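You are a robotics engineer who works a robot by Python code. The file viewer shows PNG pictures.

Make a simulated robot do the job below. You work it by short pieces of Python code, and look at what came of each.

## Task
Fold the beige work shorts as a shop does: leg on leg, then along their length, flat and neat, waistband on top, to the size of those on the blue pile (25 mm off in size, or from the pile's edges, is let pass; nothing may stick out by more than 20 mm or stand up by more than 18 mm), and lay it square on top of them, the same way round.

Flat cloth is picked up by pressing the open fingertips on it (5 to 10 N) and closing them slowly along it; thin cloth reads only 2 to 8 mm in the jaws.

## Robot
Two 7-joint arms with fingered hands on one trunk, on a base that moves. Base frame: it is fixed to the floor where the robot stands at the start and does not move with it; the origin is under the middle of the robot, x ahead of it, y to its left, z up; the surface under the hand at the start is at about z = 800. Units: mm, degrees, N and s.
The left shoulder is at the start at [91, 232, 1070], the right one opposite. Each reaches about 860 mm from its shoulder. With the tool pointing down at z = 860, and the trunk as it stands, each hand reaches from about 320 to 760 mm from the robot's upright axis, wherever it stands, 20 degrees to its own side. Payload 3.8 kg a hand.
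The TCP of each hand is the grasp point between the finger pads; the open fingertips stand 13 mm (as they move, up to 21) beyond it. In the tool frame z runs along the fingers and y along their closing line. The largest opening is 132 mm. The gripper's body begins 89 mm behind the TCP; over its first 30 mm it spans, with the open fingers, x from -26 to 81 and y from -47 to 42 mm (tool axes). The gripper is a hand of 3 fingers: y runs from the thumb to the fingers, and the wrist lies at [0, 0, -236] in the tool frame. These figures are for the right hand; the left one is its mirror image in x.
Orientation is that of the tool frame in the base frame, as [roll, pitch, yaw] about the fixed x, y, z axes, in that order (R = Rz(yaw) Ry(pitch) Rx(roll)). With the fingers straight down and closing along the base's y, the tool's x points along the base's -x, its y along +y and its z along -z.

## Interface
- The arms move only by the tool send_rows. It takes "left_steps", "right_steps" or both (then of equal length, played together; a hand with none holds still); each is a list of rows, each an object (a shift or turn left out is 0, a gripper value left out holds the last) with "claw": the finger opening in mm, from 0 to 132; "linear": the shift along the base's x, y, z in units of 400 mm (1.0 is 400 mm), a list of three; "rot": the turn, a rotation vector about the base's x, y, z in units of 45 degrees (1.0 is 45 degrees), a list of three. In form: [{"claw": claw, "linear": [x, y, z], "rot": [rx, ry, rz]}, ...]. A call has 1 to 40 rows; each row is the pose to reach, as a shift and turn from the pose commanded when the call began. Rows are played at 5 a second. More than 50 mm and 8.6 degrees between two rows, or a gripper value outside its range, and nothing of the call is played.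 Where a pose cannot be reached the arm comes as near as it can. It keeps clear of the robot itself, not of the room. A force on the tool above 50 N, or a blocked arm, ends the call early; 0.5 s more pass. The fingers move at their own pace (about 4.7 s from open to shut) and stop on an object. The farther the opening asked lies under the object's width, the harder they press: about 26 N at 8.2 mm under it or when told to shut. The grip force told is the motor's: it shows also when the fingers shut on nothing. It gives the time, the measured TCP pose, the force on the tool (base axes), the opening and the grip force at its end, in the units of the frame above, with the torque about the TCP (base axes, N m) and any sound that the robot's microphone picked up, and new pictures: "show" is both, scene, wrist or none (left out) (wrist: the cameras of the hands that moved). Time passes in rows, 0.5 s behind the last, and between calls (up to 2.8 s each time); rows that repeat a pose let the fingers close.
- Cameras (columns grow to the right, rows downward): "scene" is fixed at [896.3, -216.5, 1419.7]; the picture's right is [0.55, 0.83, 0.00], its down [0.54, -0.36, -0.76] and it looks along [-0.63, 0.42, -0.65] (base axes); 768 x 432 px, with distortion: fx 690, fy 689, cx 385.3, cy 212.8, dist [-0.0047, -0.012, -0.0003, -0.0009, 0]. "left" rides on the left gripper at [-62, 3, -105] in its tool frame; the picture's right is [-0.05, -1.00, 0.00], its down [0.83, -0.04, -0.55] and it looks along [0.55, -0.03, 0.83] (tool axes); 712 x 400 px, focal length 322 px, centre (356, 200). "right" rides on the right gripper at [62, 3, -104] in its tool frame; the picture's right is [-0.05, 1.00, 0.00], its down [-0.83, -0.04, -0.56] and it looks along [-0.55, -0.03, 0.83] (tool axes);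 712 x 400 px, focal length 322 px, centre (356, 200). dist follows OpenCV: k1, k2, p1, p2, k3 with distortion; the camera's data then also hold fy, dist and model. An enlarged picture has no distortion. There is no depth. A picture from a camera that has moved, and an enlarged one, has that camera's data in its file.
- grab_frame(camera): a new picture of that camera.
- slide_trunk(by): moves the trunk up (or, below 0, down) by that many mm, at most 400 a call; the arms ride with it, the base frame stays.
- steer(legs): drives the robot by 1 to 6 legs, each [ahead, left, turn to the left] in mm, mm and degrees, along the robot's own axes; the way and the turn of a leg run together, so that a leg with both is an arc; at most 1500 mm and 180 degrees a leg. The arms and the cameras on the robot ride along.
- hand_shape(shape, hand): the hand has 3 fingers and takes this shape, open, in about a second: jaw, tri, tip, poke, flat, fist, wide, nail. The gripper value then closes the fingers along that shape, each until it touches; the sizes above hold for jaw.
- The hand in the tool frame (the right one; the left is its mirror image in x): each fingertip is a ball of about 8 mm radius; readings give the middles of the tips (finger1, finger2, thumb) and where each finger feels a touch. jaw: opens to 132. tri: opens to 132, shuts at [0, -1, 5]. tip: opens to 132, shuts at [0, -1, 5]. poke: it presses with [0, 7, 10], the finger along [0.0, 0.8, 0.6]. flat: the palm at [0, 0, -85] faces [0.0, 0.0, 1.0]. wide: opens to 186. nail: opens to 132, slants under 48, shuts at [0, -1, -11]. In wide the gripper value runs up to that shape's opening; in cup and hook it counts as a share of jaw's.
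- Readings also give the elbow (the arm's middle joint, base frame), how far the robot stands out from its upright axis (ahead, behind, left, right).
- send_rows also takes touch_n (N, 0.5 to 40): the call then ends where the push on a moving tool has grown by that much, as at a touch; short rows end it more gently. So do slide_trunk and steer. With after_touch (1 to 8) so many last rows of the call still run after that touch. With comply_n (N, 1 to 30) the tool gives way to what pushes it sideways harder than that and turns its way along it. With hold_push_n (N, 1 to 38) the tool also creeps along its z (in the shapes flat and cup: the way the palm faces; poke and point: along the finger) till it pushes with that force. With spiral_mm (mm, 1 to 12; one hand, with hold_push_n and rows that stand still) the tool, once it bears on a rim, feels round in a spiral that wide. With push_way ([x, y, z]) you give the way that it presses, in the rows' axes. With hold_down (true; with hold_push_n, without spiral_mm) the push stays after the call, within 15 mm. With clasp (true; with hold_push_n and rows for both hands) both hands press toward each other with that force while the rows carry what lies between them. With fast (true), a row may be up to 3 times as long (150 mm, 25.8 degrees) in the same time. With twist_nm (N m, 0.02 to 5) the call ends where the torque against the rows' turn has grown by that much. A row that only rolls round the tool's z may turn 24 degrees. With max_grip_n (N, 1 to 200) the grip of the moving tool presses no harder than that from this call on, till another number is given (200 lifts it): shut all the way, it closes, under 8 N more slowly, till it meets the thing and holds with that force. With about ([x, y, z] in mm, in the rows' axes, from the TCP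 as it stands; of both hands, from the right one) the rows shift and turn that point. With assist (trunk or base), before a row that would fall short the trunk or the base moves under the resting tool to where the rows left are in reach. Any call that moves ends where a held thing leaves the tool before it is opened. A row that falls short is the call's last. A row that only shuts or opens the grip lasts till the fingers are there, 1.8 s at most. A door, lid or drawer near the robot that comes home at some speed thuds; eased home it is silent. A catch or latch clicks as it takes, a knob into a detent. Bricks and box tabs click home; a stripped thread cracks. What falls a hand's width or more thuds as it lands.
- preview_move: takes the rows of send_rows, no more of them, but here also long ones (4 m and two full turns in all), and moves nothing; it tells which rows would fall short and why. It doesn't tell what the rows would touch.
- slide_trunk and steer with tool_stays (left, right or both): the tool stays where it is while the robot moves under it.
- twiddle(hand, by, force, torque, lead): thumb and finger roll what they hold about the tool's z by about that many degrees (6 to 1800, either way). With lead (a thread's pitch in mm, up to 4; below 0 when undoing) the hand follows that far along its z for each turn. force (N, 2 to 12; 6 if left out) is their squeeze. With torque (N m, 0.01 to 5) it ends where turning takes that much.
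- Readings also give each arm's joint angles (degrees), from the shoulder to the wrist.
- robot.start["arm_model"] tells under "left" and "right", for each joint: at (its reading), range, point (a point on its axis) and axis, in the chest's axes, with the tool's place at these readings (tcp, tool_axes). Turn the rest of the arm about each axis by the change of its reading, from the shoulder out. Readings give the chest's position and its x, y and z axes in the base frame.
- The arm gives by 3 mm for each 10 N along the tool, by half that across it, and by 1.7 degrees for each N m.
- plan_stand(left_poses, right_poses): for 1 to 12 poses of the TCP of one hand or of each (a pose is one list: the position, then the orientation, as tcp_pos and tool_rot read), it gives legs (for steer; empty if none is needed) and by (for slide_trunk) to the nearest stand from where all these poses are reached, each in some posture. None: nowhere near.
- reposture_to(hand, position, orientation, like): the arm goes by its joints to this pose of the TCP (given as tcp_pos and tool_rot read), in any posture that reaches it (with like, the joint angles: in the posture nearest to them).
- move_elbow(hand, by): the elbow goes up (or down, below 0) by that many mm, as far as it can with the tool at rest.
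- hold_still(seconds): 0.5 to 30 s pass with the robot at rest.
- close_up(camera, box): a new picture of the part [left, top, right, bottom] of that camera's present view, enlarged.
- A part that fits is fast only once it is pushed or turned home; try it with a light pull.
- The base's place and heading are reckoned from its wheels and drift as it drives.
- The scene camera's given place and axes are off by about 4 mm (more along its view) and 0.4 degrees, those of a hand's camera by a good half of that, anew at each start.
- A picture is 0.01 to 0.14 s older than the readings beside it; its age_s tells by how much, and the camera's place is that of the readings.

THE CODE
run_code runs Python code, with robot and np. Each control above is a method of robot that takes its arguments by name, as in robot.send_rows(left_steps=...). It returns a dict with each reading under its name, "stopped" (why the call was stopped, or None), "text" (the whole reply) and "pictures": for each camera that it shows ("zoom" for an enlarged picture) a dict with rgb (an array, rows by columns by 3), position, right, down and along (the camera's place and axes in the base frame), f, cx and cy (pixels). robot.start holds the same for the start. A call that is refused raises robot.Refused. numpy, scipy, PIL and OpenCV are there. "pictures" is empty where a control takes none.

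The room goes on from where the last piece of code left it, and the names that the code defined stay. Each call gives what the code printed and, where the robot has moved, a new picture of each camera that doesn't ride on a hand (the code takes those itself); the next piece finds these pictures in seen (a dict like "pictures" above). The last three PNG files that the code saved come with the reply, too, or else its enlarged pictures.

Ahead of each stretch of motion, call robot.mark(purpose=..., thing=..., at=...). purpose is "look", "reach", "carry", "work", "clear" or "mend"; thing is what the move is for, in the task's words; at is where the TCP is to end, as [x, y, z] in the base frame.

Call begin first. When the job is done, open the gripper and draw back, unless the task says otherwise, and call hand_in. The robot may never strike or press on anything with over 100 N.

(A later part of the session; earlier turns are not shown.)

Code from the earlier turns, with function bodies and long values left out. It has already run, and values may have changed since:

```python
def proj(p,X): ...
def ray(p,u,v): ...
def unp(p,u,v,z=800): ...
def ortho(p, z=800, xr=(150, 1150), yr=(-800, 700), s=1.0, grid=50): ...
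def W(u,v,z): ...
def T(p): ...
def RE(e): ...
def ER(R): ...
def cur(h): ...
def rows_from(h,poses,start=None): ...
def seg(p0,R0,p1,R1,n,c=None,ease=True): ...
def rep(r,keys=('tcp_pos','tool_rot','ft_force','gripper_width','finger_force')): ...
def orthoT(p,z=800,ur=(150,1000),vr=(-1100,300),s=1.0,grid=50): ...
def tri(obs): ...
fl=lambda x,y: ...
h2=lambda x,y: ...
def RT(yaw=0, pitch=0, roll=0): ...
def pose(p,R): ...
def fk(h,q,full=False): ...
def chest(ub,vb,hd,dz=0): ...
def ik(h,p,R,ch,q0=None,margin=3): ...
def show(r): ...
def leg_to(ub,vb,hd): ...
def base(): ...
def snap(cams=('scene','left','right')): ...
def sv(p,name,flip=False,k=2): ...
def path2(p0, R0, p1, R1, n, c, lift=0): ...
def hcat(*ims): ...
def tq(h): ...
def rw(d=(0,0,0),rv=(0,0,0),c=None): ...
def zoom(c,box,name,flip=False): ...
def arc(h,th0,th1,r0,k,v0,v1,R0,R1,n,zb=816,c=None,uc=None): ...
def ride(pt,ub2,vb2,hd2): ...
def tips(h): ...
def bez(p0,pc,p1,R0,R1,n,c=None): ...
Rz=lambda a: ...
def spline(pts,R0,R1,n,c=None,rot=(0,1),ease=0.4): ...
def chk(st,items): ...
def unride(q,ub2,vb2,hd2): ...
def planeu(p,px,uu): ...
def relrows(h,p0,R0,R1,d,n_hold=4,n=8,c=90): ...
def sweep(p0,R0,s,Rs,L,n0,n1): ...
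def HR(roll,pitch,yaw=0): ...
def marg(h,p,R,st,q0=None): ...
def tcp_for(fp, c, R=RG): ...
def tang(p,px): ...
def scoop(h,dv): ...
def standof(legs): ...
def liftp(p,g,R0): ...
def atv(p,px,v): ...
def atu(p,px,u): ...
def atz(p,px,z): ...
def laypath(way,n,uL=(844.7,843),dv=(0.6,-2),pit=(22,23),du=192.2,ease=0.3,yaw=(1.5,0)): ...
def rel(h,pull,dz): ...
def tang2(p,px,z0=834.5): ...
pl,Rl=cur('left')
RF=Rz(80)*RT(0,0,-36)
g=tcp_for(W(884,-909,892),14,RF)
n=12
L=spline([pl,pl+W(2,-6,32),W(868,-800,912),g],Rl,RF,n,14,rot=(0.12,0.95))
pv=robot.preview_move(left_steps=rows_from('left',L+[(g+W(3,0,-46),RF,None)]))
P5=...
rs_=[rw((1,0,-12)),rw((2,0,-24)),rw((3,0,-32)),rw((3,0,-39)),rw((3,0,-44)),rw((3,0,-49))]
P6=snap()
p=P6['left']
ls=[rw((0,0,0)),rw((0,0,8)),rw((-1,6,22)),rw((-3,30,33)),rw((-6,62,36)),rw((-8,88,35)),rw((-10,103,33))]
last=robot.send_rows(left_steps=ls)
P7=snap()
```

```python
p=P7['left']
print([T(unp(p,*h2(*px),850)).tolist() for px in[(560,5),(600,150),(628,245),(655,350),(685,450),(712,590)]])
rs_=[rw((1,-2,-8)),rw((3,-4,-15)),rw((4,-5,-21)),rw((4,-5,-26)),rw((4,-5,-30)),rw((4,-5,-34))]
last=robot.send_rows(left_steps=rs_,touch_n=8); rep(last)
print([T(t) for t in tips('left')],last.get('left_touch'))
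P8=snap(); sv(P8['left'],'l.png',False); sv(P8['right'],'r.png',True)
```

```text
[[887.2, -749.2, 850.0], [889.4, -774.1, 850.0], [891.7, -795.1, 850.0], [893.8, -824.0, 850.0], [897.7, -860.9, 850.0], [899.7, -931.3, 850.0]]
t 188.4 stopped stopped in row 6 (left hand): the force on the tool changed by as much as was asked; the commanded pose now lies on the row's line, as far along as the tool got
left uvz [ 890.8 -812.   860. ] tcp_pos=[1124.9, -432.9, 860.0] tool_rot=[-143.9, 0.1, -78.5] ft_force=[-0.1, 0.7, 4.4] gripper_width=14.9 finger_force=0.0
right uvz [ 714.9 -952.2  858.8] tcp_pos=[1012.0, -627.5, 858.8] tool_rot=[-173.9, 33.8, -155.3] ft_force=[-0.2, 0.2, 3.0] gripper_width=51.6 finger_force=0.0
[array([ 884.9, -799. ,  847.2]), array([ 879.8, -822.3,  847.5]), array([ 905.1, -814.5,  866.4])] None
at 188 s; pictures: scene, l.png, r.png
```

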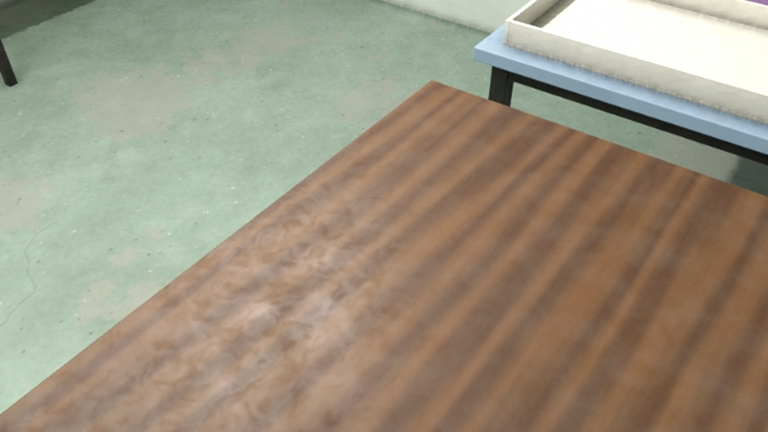

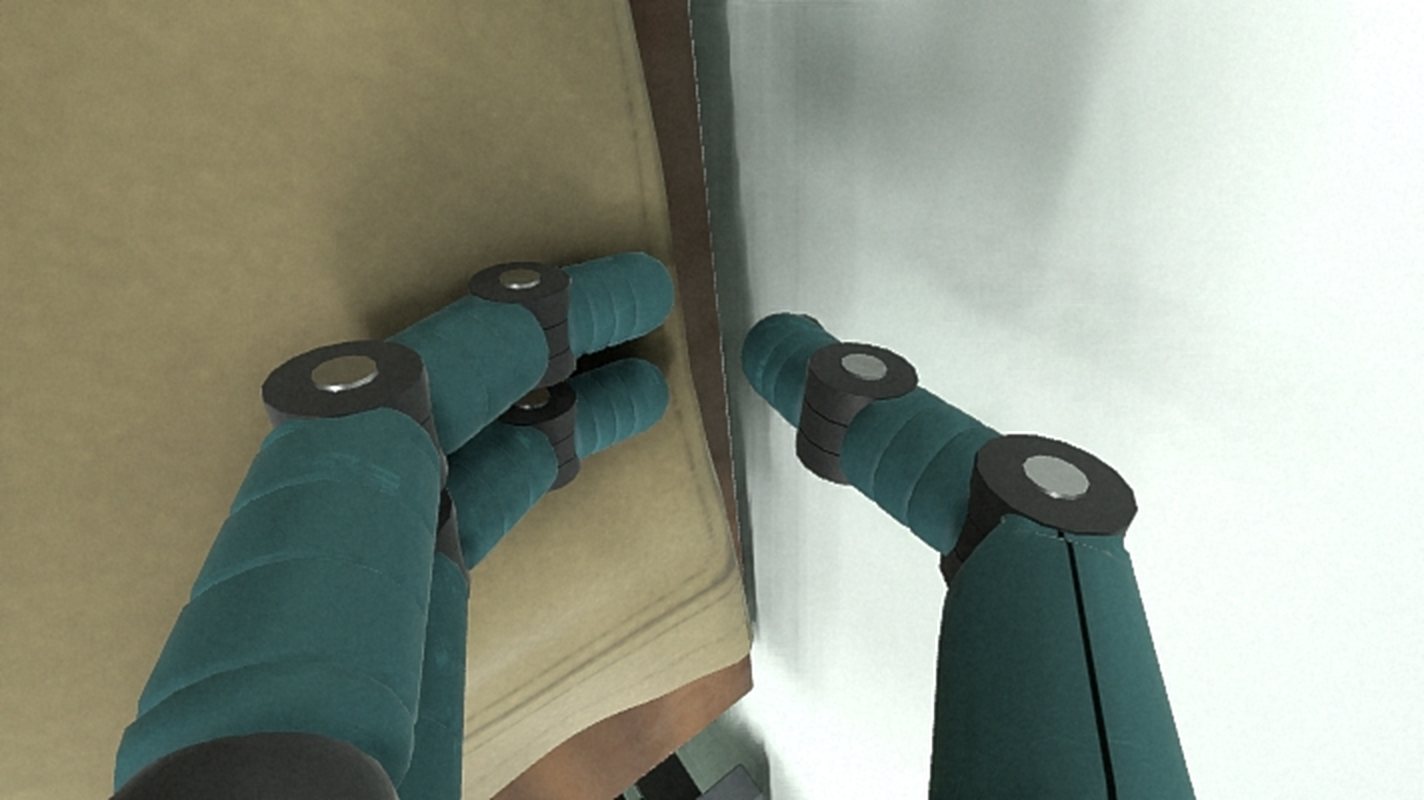

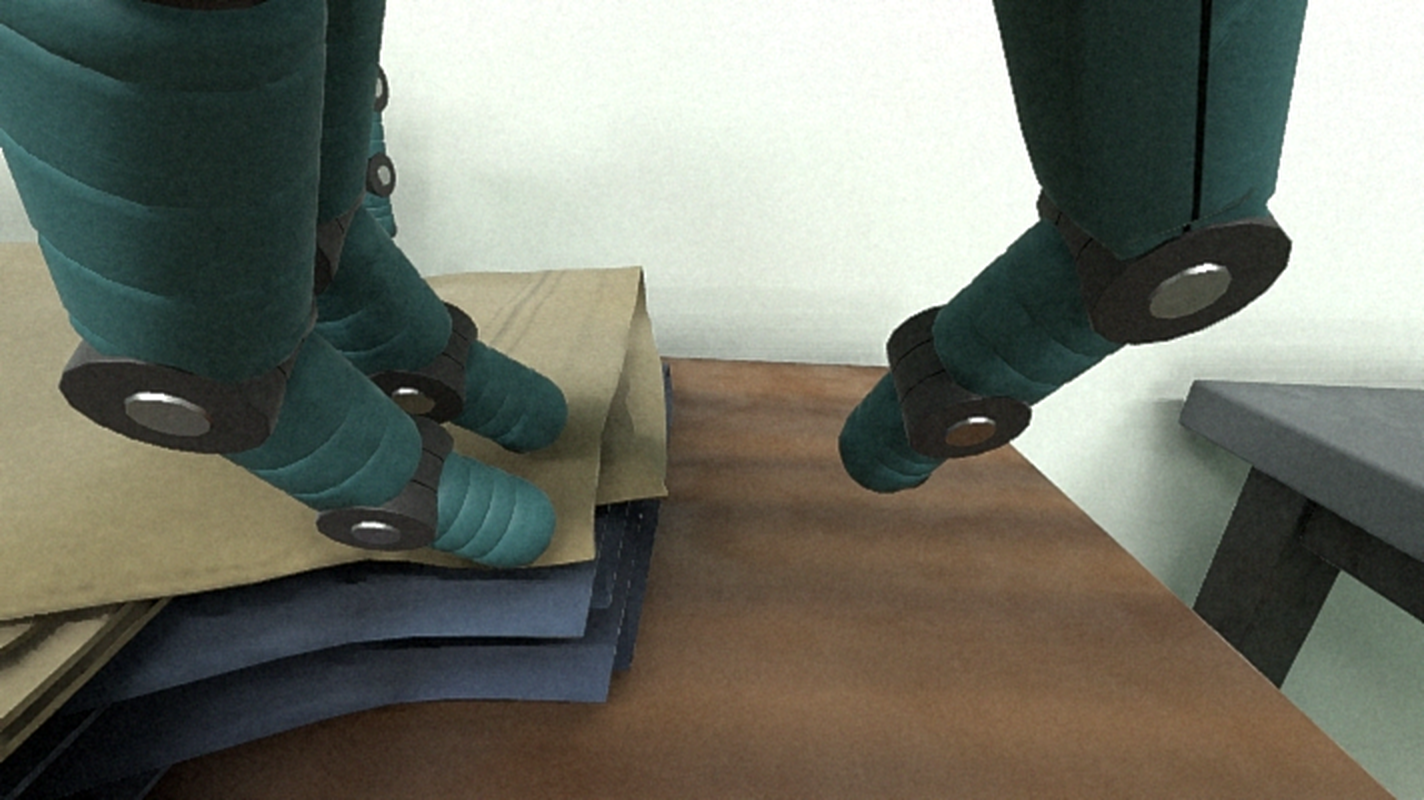

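```python
pl,Rl=cur('left'); pr,Rr=cur('right')
n=16
L=spline([pl,pl+W(-3,3,40),W(800,-715,965),W(740,-650,1005)],Rl,Rz(90)*RT(0,0,0),n,132,rot=(0.15,1))
Rw=spline([pr,pr+W(-6,0,32),W(610,-890,915),W(490,-830,925)],Rr,RT(0,36,0),n,132,rot=(0.15,1))
for i in range(3): L[i]=(L[i][0],L[i][1],None); Rw[i]=(Rw[i][0],Rw[i][1],None)
print([T(p_).round().astype(int).tolist() for p_,R_,c in Rw]); print([T(p_).round().astype(int).tolist() for p_,R_,c in L])
ls=rows_from('left',L); rs=rows_from('right',Rw)
pv=robot.preview_move(left_steps=ls,right_steps=rs); print(pv['text'][:400])
if 'every row is in reach' in pv['text']:
    robot.mark(purpose="clear",thing="folded beige work shorts on the blue pile",at=W(740,-650,1005).round().tolist())
    last=robot.send_rows(left_steps=ls,right_steps=rs); rep(last)
    P9=snap(); sv(P9['left'],'l.png',False); sv(P9['right'],'r.png',True)
```

```text
[[714, -953, 869], [713, -954, 880], [708, -952, 892], [700, -947, 901], [686, -939, 908], [669, -927, 912], [648, -914, 914], [626, -900, 915], [603, -886, 915], [582, -874, 916], [563, -864, 918], [544, -855, 919], [528, -847, 921], [513, -840, 922], [501, -835, 924], [490, -830, 925]]
[[891, -812, 870], [891, -812, 882], [889, -810, 895], [884, -805, 908], [876, -796, 920], [864, -784, 930], [849, -768, 940], [833, -750, 949], [816, -733, 957], [800, -716, 965], [786, -700, 972], [774, -687, 980], [764, -676, 988], [754, -666, 994], [746, -657, 1000], [740, -650, 1005]]
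every row is in reach
left fingertips at the last pose, as now bent (base frame): [[908.0, -331.0, 997.0], [916.0, -354.0, 997.0], [940.0, -331.0, 998.0]]
right fingertips at the last pose, as now bent (base frame): [[740.0, -566.0, 914.0], [758.0, -559.0, 928.0], [774.0, -627.0, 921.0]]
t 192.2 stopped None
left uvz [ 739.8 -650.5 1002.6] tcp_pos=[925.6, -337.3, 1002.6] tool_rot=[-179.8, -0.2, -68.9] ft_force=[0.0, 0.1, 0.3] gripper_width=131.5 finger_force=0.0
right uvz [ 490.1 -830.1  924.3] tcp_pos=[758.2, -595.4, 924.3] tool_rot=[180.0, 35.9, -158.7] ft_force=[0.1, 0.0, 0.1] gripper_width=131.3 finger_force=0.0
at 192 s; pictures: scene, l.png, r.png
```

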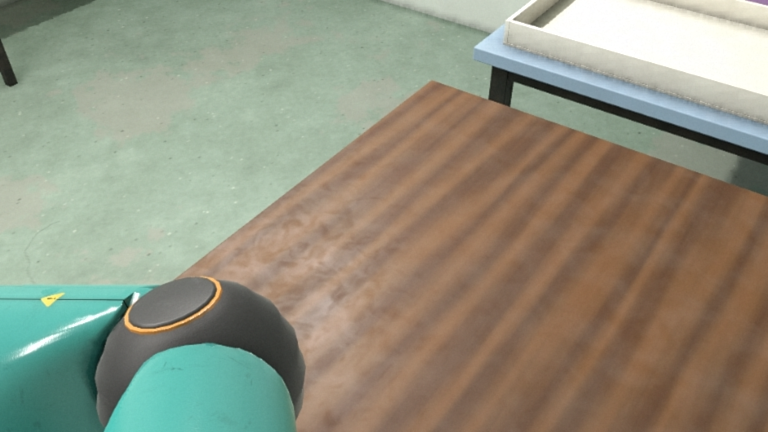

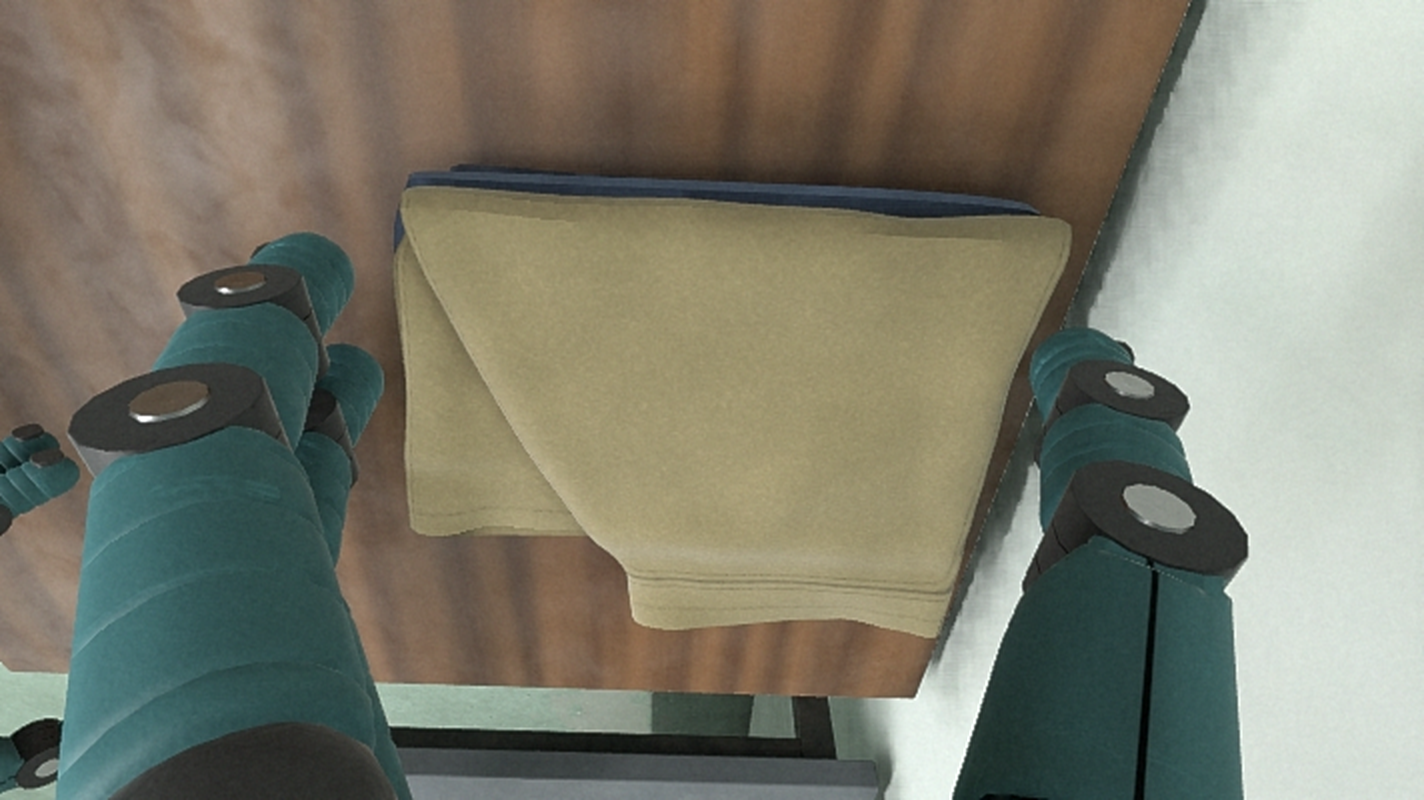

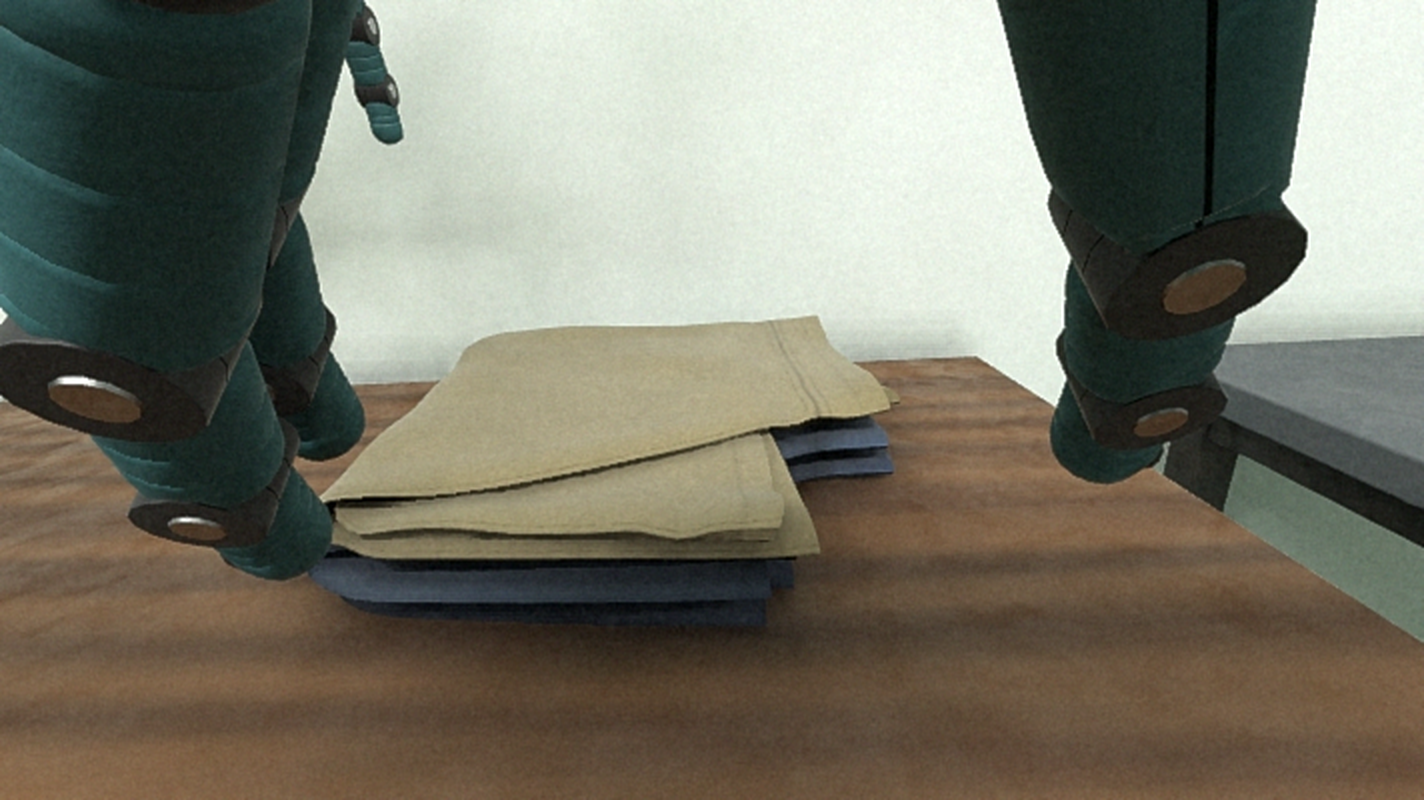

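```python
zR=zoom('right',[250,75,570,255],'z1.png',True)
zL=zoom('left',[130,70,590,330],'z2.png')
orthoT(P9['left'],846,(540,940),(-990,-620),2.4,20).save('o.png')
```

```text
at 192 s; pictures: z1.png, z2.png, o.png
```

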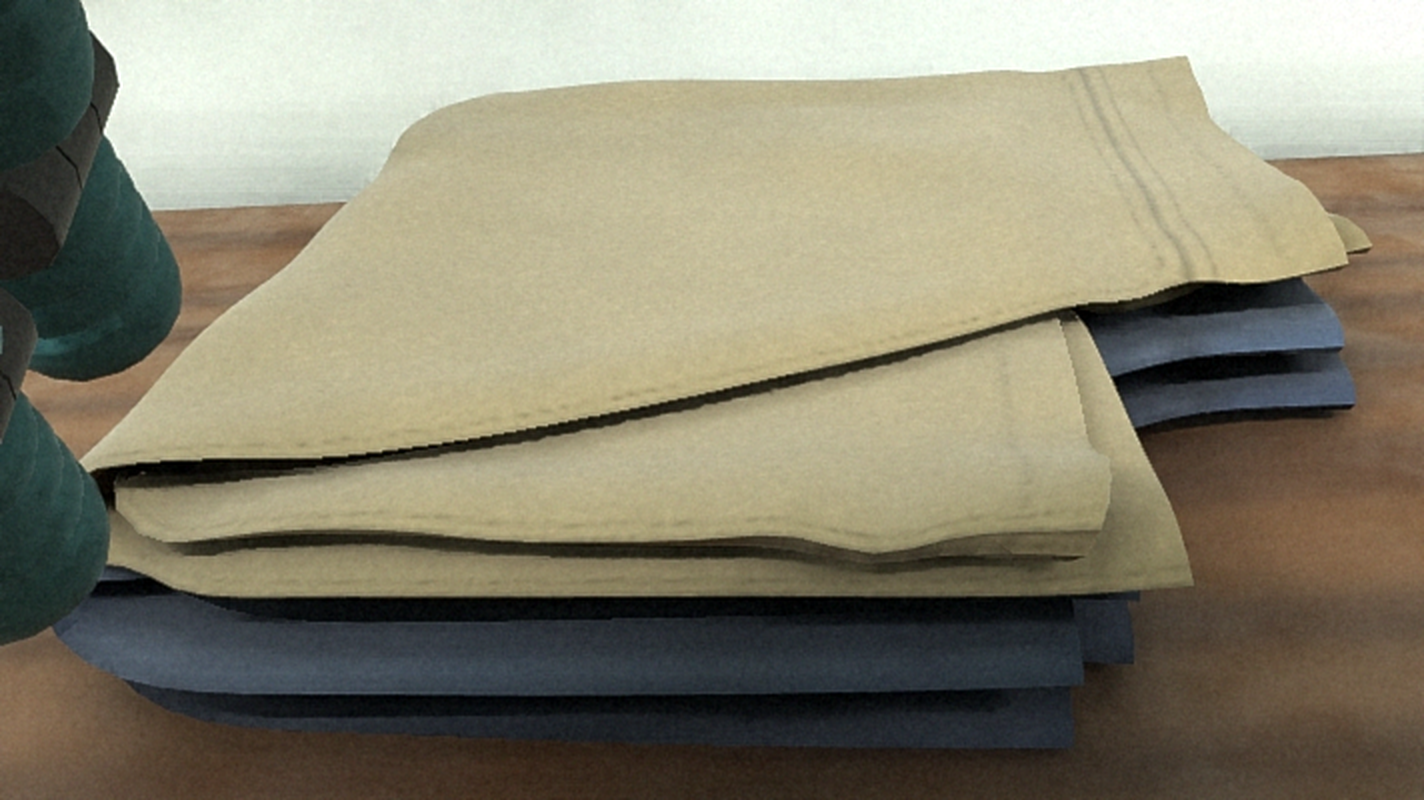

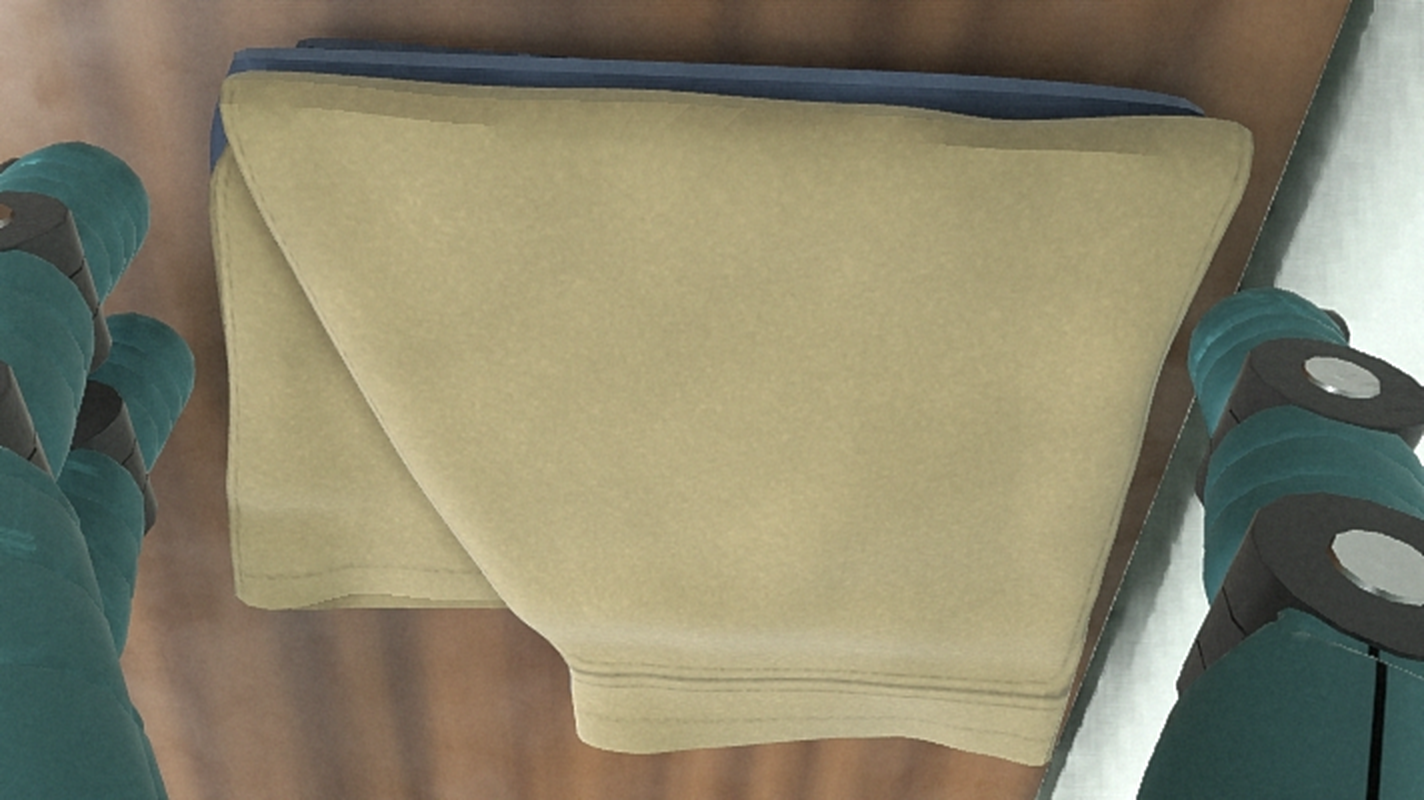

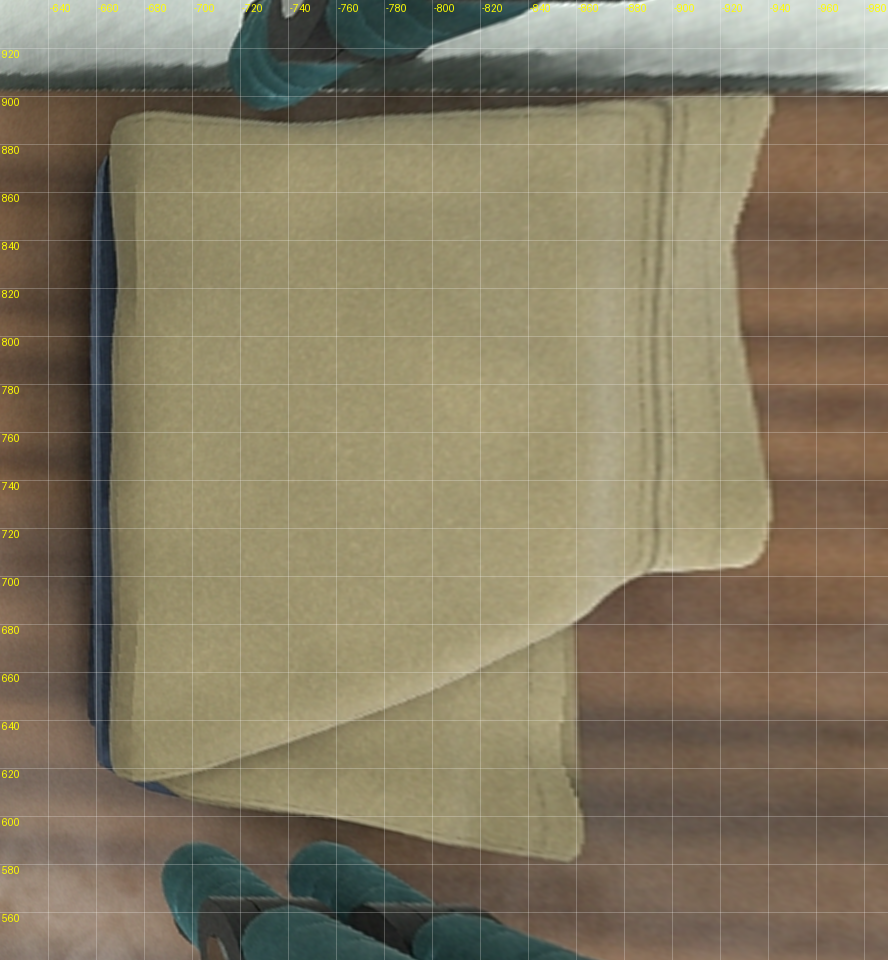

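```python
for nm,lp,rp in[('far waist',(1046,764),(1186,57)),('near waist',(578,733),(1346,266)),('waist hump',(640,753),(1300,183)),('top hem corner',(238,595),(1102,530)),('hem hump',(275,609),(1108,456)),('far fold corner',(1250,132),(415,122)),('near fold end',(222,100),(92,470)),('waist seam',(570,672),(1195,282))]:
    X,e=tri([(zL,*h2(*lp)),(zR,*fl(*rp))]); print(nm,T(X),e)
for nm,rp,zs in[('bottom hem corner',(1193,584),(833,837)),('inner waist',(1371,248),(836,842)),('blue top hem',(1083,684),(814,818,822)),('blue top hem2',(1138,600),(822,826)),('blue low hem',(1072,747),(801,804)),('blue low hem2',(1134,662),(806,810)),('blue waist',(1343,347),(829,))]:
    print(nm,[T(unp(zR,*fl(*rp),z)).tolist() for z in zs])
for px in[(480,97),(640,80),(850,79),(1000,71),(1186,57)]: print('ridge',atu(zR,fl(*px),886))
```

```text
far waist [ 898.  -932.6  850.8] [1.2, 1.2]
near waist [ 704.2 -934.2  842. ] [0.5, 0.5]
waist hump [ 730.5 -929.   855. ] [0.2, 0.2]
top hem corner [ 582.3 -856.4  846.1] [0.3, 0.3]
hem hump [ 597.  -858.9  851. ] [0.5, 0.5]
far fold corner [ 883.1 -659.9  846.3] [9.7, 9.7]
near fold end [ 616.7 -674.2  847.2] [0.7, 0.7]
waist seam [ 701.5 -896.6  841.2] [1.2, 1.2]
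bottom hem corner [[584.6, -872.1, 833.0], [578.7, -870.8, 837.0]]
inner waist [[730.0, -948.7, 836.0], [714.6, -943.4, 842.0]]
blue top hem [[584.2, -853.3, 814.0], [579.0, -852.7, 818.0], [573.8, -852.0, 822.0]]
blue top hem2 [[596.6, -864.9, 822.0], [590.8, -863.8, 826.0]]
blue low hem [[583.8, -851.4, 801.0], [580.2, -850.9, 804.0]]
blue low hem2 [[600.1, -864.9, 806.0], [594.8, -864.0, 810.0]]
blue waist [[684.2, -928.0, 829.0]]
ridge [ 886. -674.  848.]
ridge [ 886. -732.  852.]
ridge [ 886. -807.  849.]
ridge [ 886. -862.  850.]
ridge [ 886. -929.  853.]
at 192 s; pictures: none, as the robot has not moved
```

```python
pr,Rr=cur('right'); Rr3=RT(0,32,-4); f1=np.array(last['right_fingertips'][0]); print(f1)
g=W(729,-919,874)-Rr3.apply(f1)
Rw=path2(pr,Rr,g,Rr3,10,None)
print([T(p_+R_.apply(f1)).round().astype(int).tolist() for p_,R_,c in Rw])
pv=robot.preview_move(right_steps=rows_from('right',Rw+[(g+W(0,0,-32),Rr3,None)])); print(pv['text'][:300])
if 'every row is in reach' in pv['text']:
    robot.mark(purpose="work",thing="near corner of the waistband",at=(g+W(0,0,-26)).round().tolist())
    last=robot.send_rows(right_steps=rows_from('right',Rw)); rep(last)
    print([T(t) for t in tips('right')])
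    Q1=snap(); sv(Q1['right'],'r0.png',True)
    last=robot.send_rows(right_steps=[rw((0,0,-8)),rw((0,0,-15)),rw((0,0,-21)),rw((0,0,-26)),rw((0,0,-31))],touch_n=7); rep(last)
    print([T(t) for t in tips('right')])
    Q2=snap(); sv(Q2['right'],'r.png',True)
```

```text
[11.8 74.2  4.9]
[[499, -766, 911], [524, -783, 908], [554, -803, 903], [589, -826, 898], [624, -849, 893], [658, -872, 888], [689, -892, 883], [713, -908, 879], [729, -919, 876], [729, -919, 874]]
every row is in reach
right fingertips at the last pose, as now bent (base frame): [[1014.0, -592.0, 842.0], [1033.0, -584.0, 855.0], [1077.0, -727.0, 860.0]]
t 194.5 stopped None
left uvz [ 739.7 -650.8 1002.5] tcp_pos=[925.6, -337.6, 1002.5] tool_rot=[-179.8, -0.2, -68.9] ft_force=[0.0, 0.2, 0.4] gripper_width=131.5 finger_force=0.1
right uvz [ 737.  -993.1  889.8] tcp_pos=[1047.4, -657.6, 889.8] tool_rot=[-175.3, 32.0, -156.4] ft_force=[-0.1, -0.1, 0.2] gripper_width=131.3 finger_force=0.0
[array([ 729.8, -919.8,  874.2]), array([ 749.4, -920.2,  887. ]), array([  739.2, -1068.5,   892. ])]
t 196.2 stopped None
left uvz [ 739.6 -650.5 1002.6] tcp_pos=[925.4, -337.4, 1002.6] tool_rot=[-179.7, -0.2, -68.9] ft_force=[-0.2, 0.2, 0.5] gripper_width=131.5 finger_force=0.1
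right uvz [ 736.8 -992.5  862.1] tcp_pos=[1047.0, -657.1, 862.1] tool_rot=[-175.7, 32.3, -156.7] ft_force=[1.4, -0.2, 4.8] gripper_width=131.3 finger_force=0.1
[array([ 729.8, -919.1,  847. ]), array([ 749.3, -919.6,  859.8]), array([  738.9, -1067.9,   863.9])]
at 196 s; pictures: scene, r0.png, r.png
```

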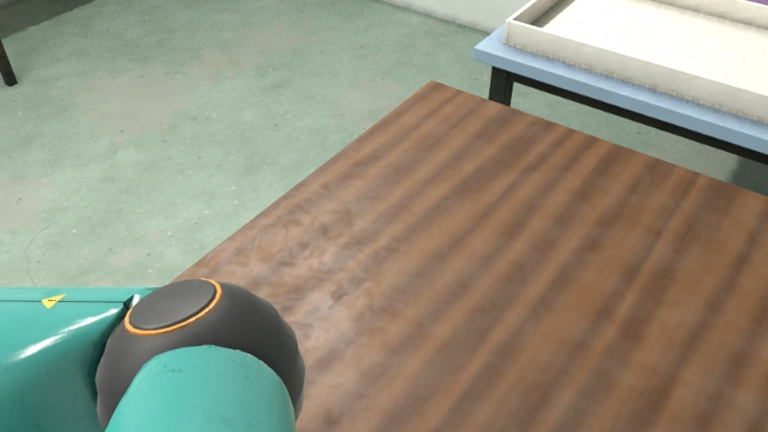

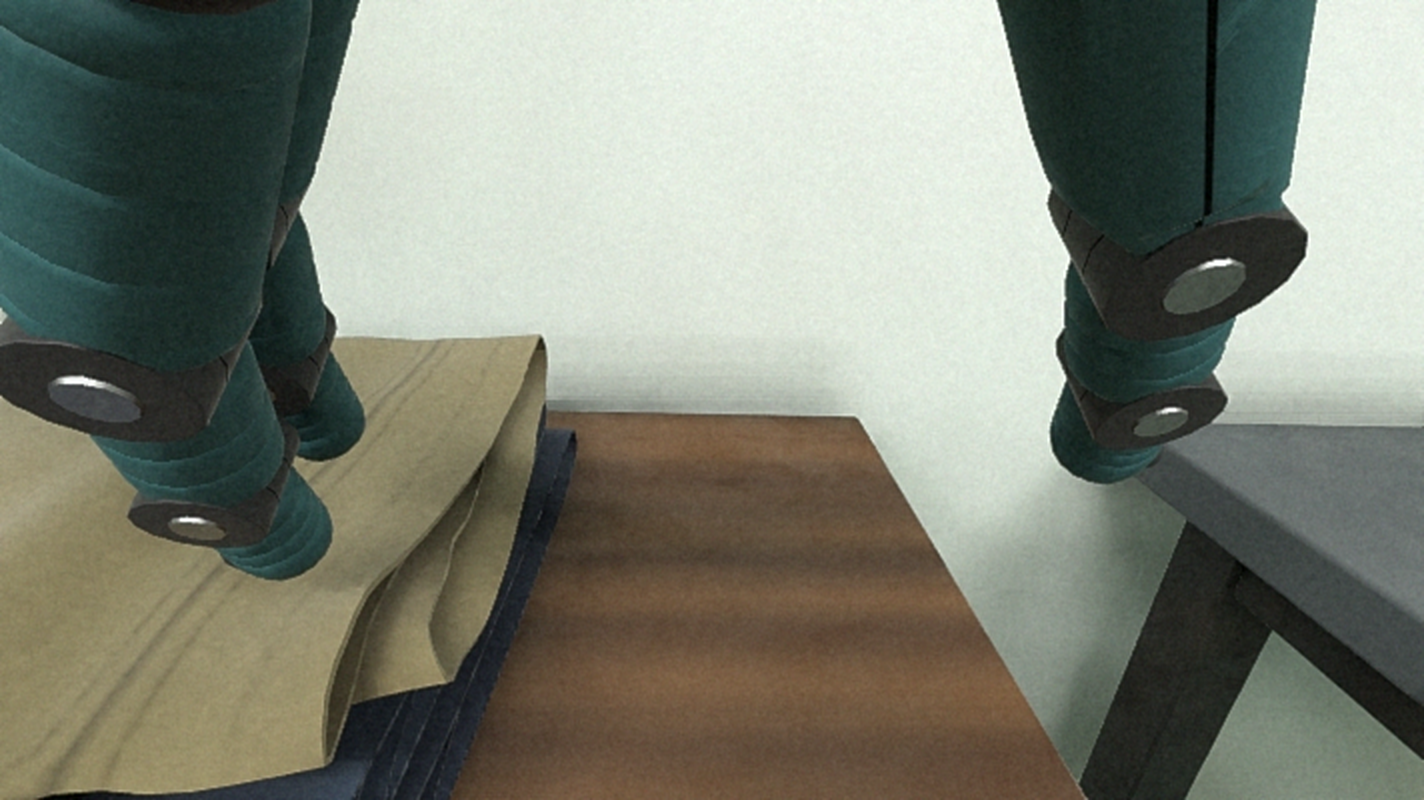

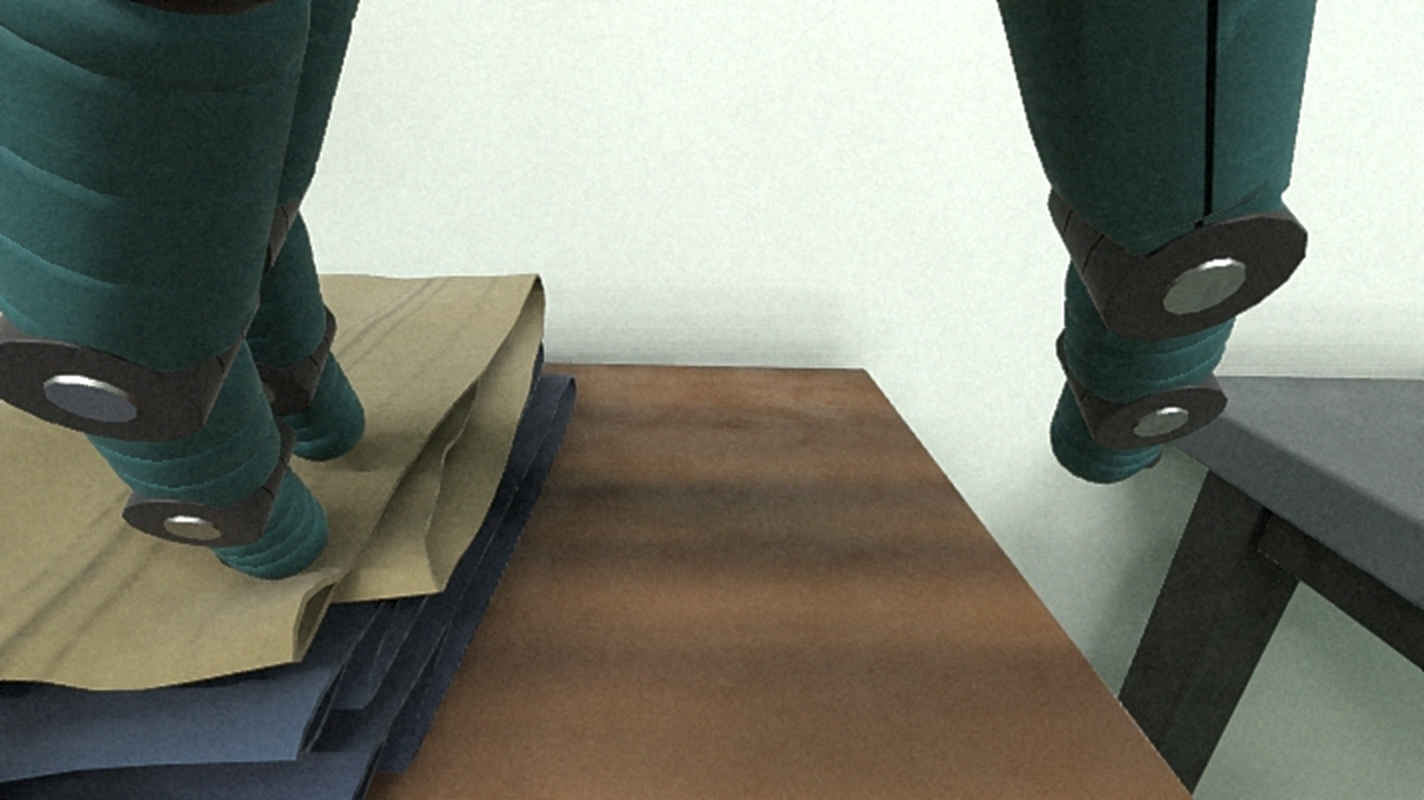

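```python
pr,Rr=cur('right')
Rw=spline([pr,pr+W(-5,0,30),W(620,-965,925),W(500,-905,935)],Rr,RT(0,36,0),12,None,rot=(0.2,1))
rs=[rw((0,0,-1.0))]+rows_from('right',[(p_+np.array([0,0,3.0]),R_,c) for p_,R_,c in Rw])
pv=robot.preview_move(right_steps=rs); print(pv['text'][:200])
if 'every row is in reach' in pv['text']:
    robot.mark(purpose="clear",thing="folded beige work shorts on the blue pile",at=W(500,-905,935).round().tolist())
    last=robot.send_rows(right_steps=rs); rep(last)
    Q3=snap()
    zR=zoom('right',[310,75,630,255],'z1.png',True)
    zL=zoom('left',[130,70,590,330],'z2.png')
```

```text
every row is in reach
right fingertips at the last pose, as now bent (base frame): [[761.0, -595.0, 923.0], [780.0, -589.0, 937.0], [825.0, -731.0, 932.0]]
t 199.2 stopped None
left uvz [ 739.9 -650.5 1002.4] tcp_pos=[925.7, -337.3, 1002.4] tool_rot=[-179.8, -0.2, -68.9] ft_force=[-0.1, 0.4, 0.5] gripper_width=131.5 finger_force=0.0
right uvz [ 500. -905.  935.] tcp_pos=[794.6, -661.6, 935.0] tool_rot=[-179.6, 35.7, -158.3] ft_force=[0.3, 0.0, 0.0] gripper_width=131.3 finger_force=0.2
at 199 s; pictures: scene, z1.png, z2.png
```

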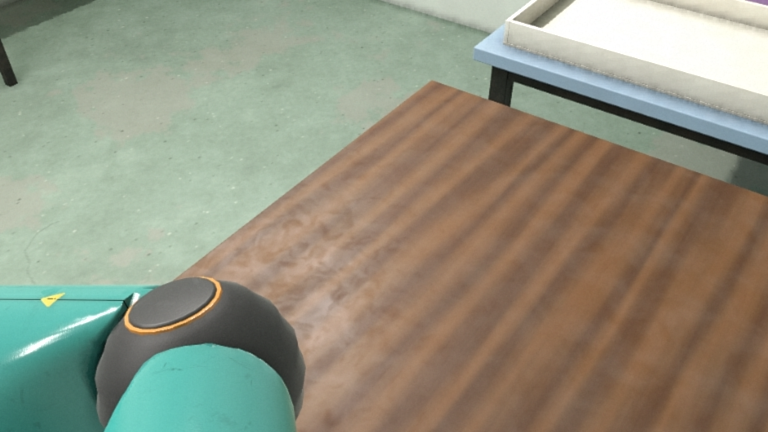

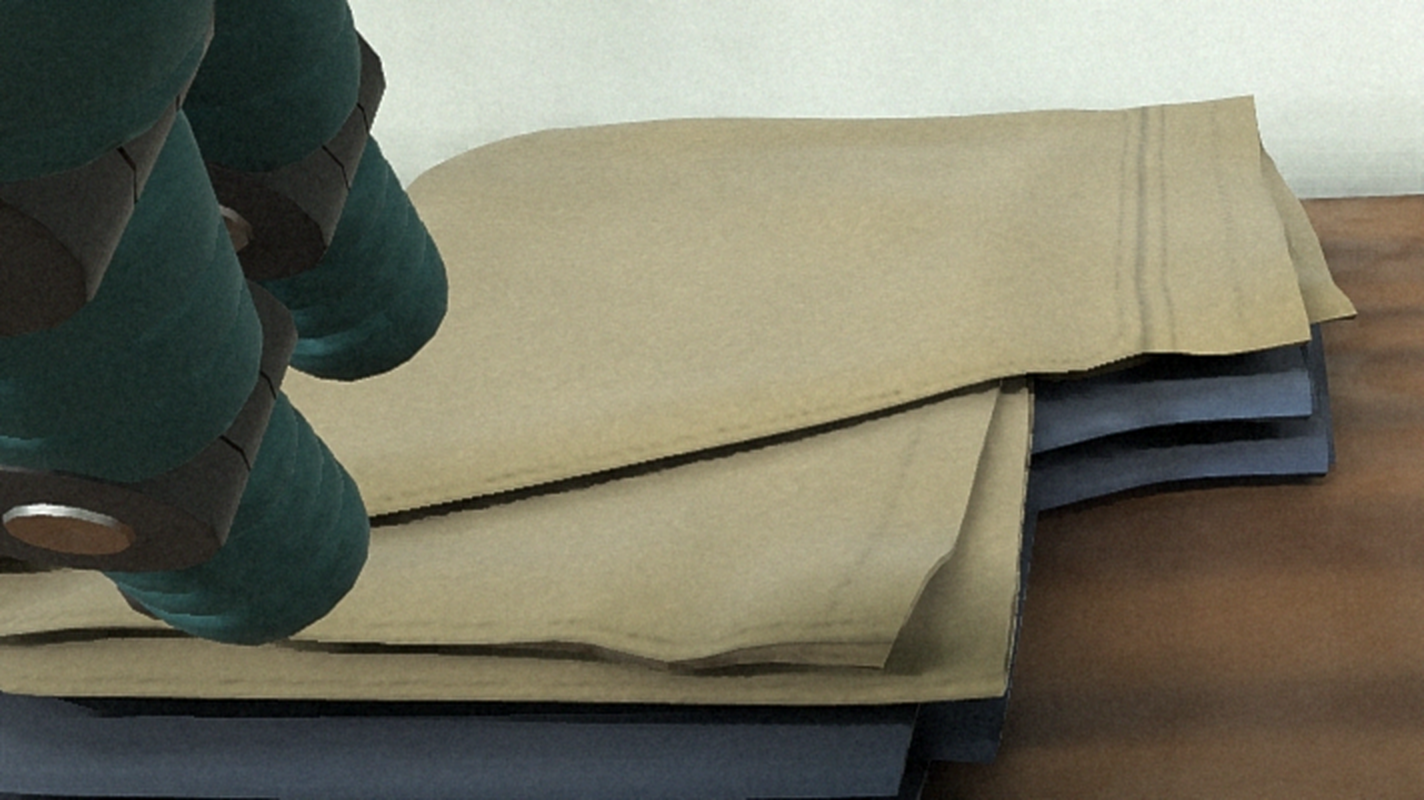

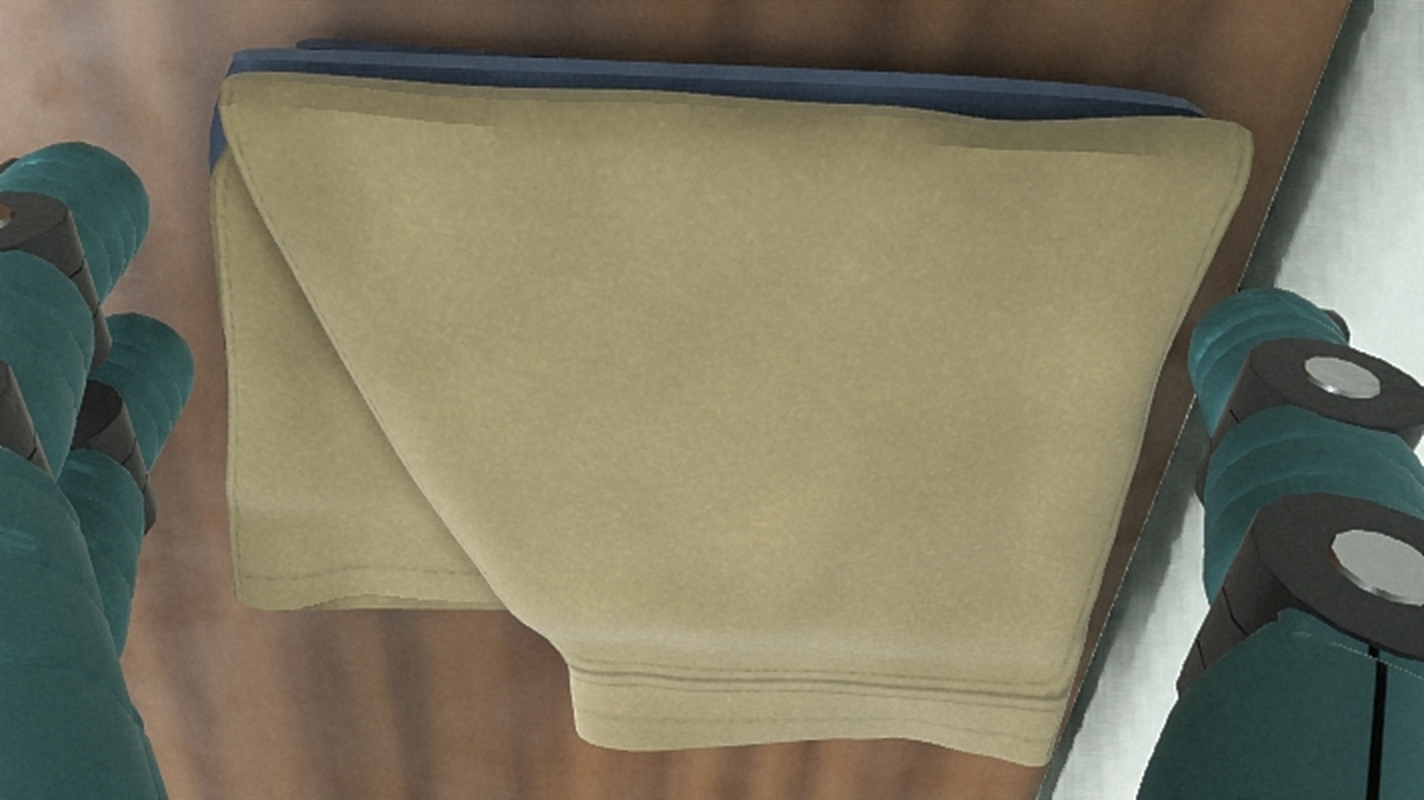

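```python
for nm,lp,rp in[('far waist',(1046,765),(1253,96)),('near waist',(577,732),(1309,340)),('top hem corner',(238,597),(891,642))]:
    X,e=tri([(zL,*h2(*lp)),(zR,*fl(*rp))]); print(nm,T(X),e)
print('hump',atv(zL,h2(640,750),-931),[T(unp(zR,*fl(1297,275),z)).tolist() for z in(848,852)])
print('inner corner',[T(unp(zR,*fl(1356,316),z)).tolist() for z in(836,842)],'bottom hem',T(unp(zR,*fl(1005,695),836)))
```

```text
far waist [ 897.1 -931.1  851.3] [1.8, 1.8]
near waist [ 703.5 -932.7  841.1] [1.4, 1.4]
top hem corner [ 582.3 -854.5  846.8] [1.7, 1.7]
hump [ 731. -931.  852.] [[725.7, -931.0, 848.0], [715.8, -930.1, 852.0]]
inner corner [[725.7, -946.2, 836.0], [712.1, -944.4, 842.0]] bottom hem [ 580.  -870.8  836. ]
at 199 s; pictures: none, as the robot has not moved
```

Request:
hand_in()

```text
Handed in.
```

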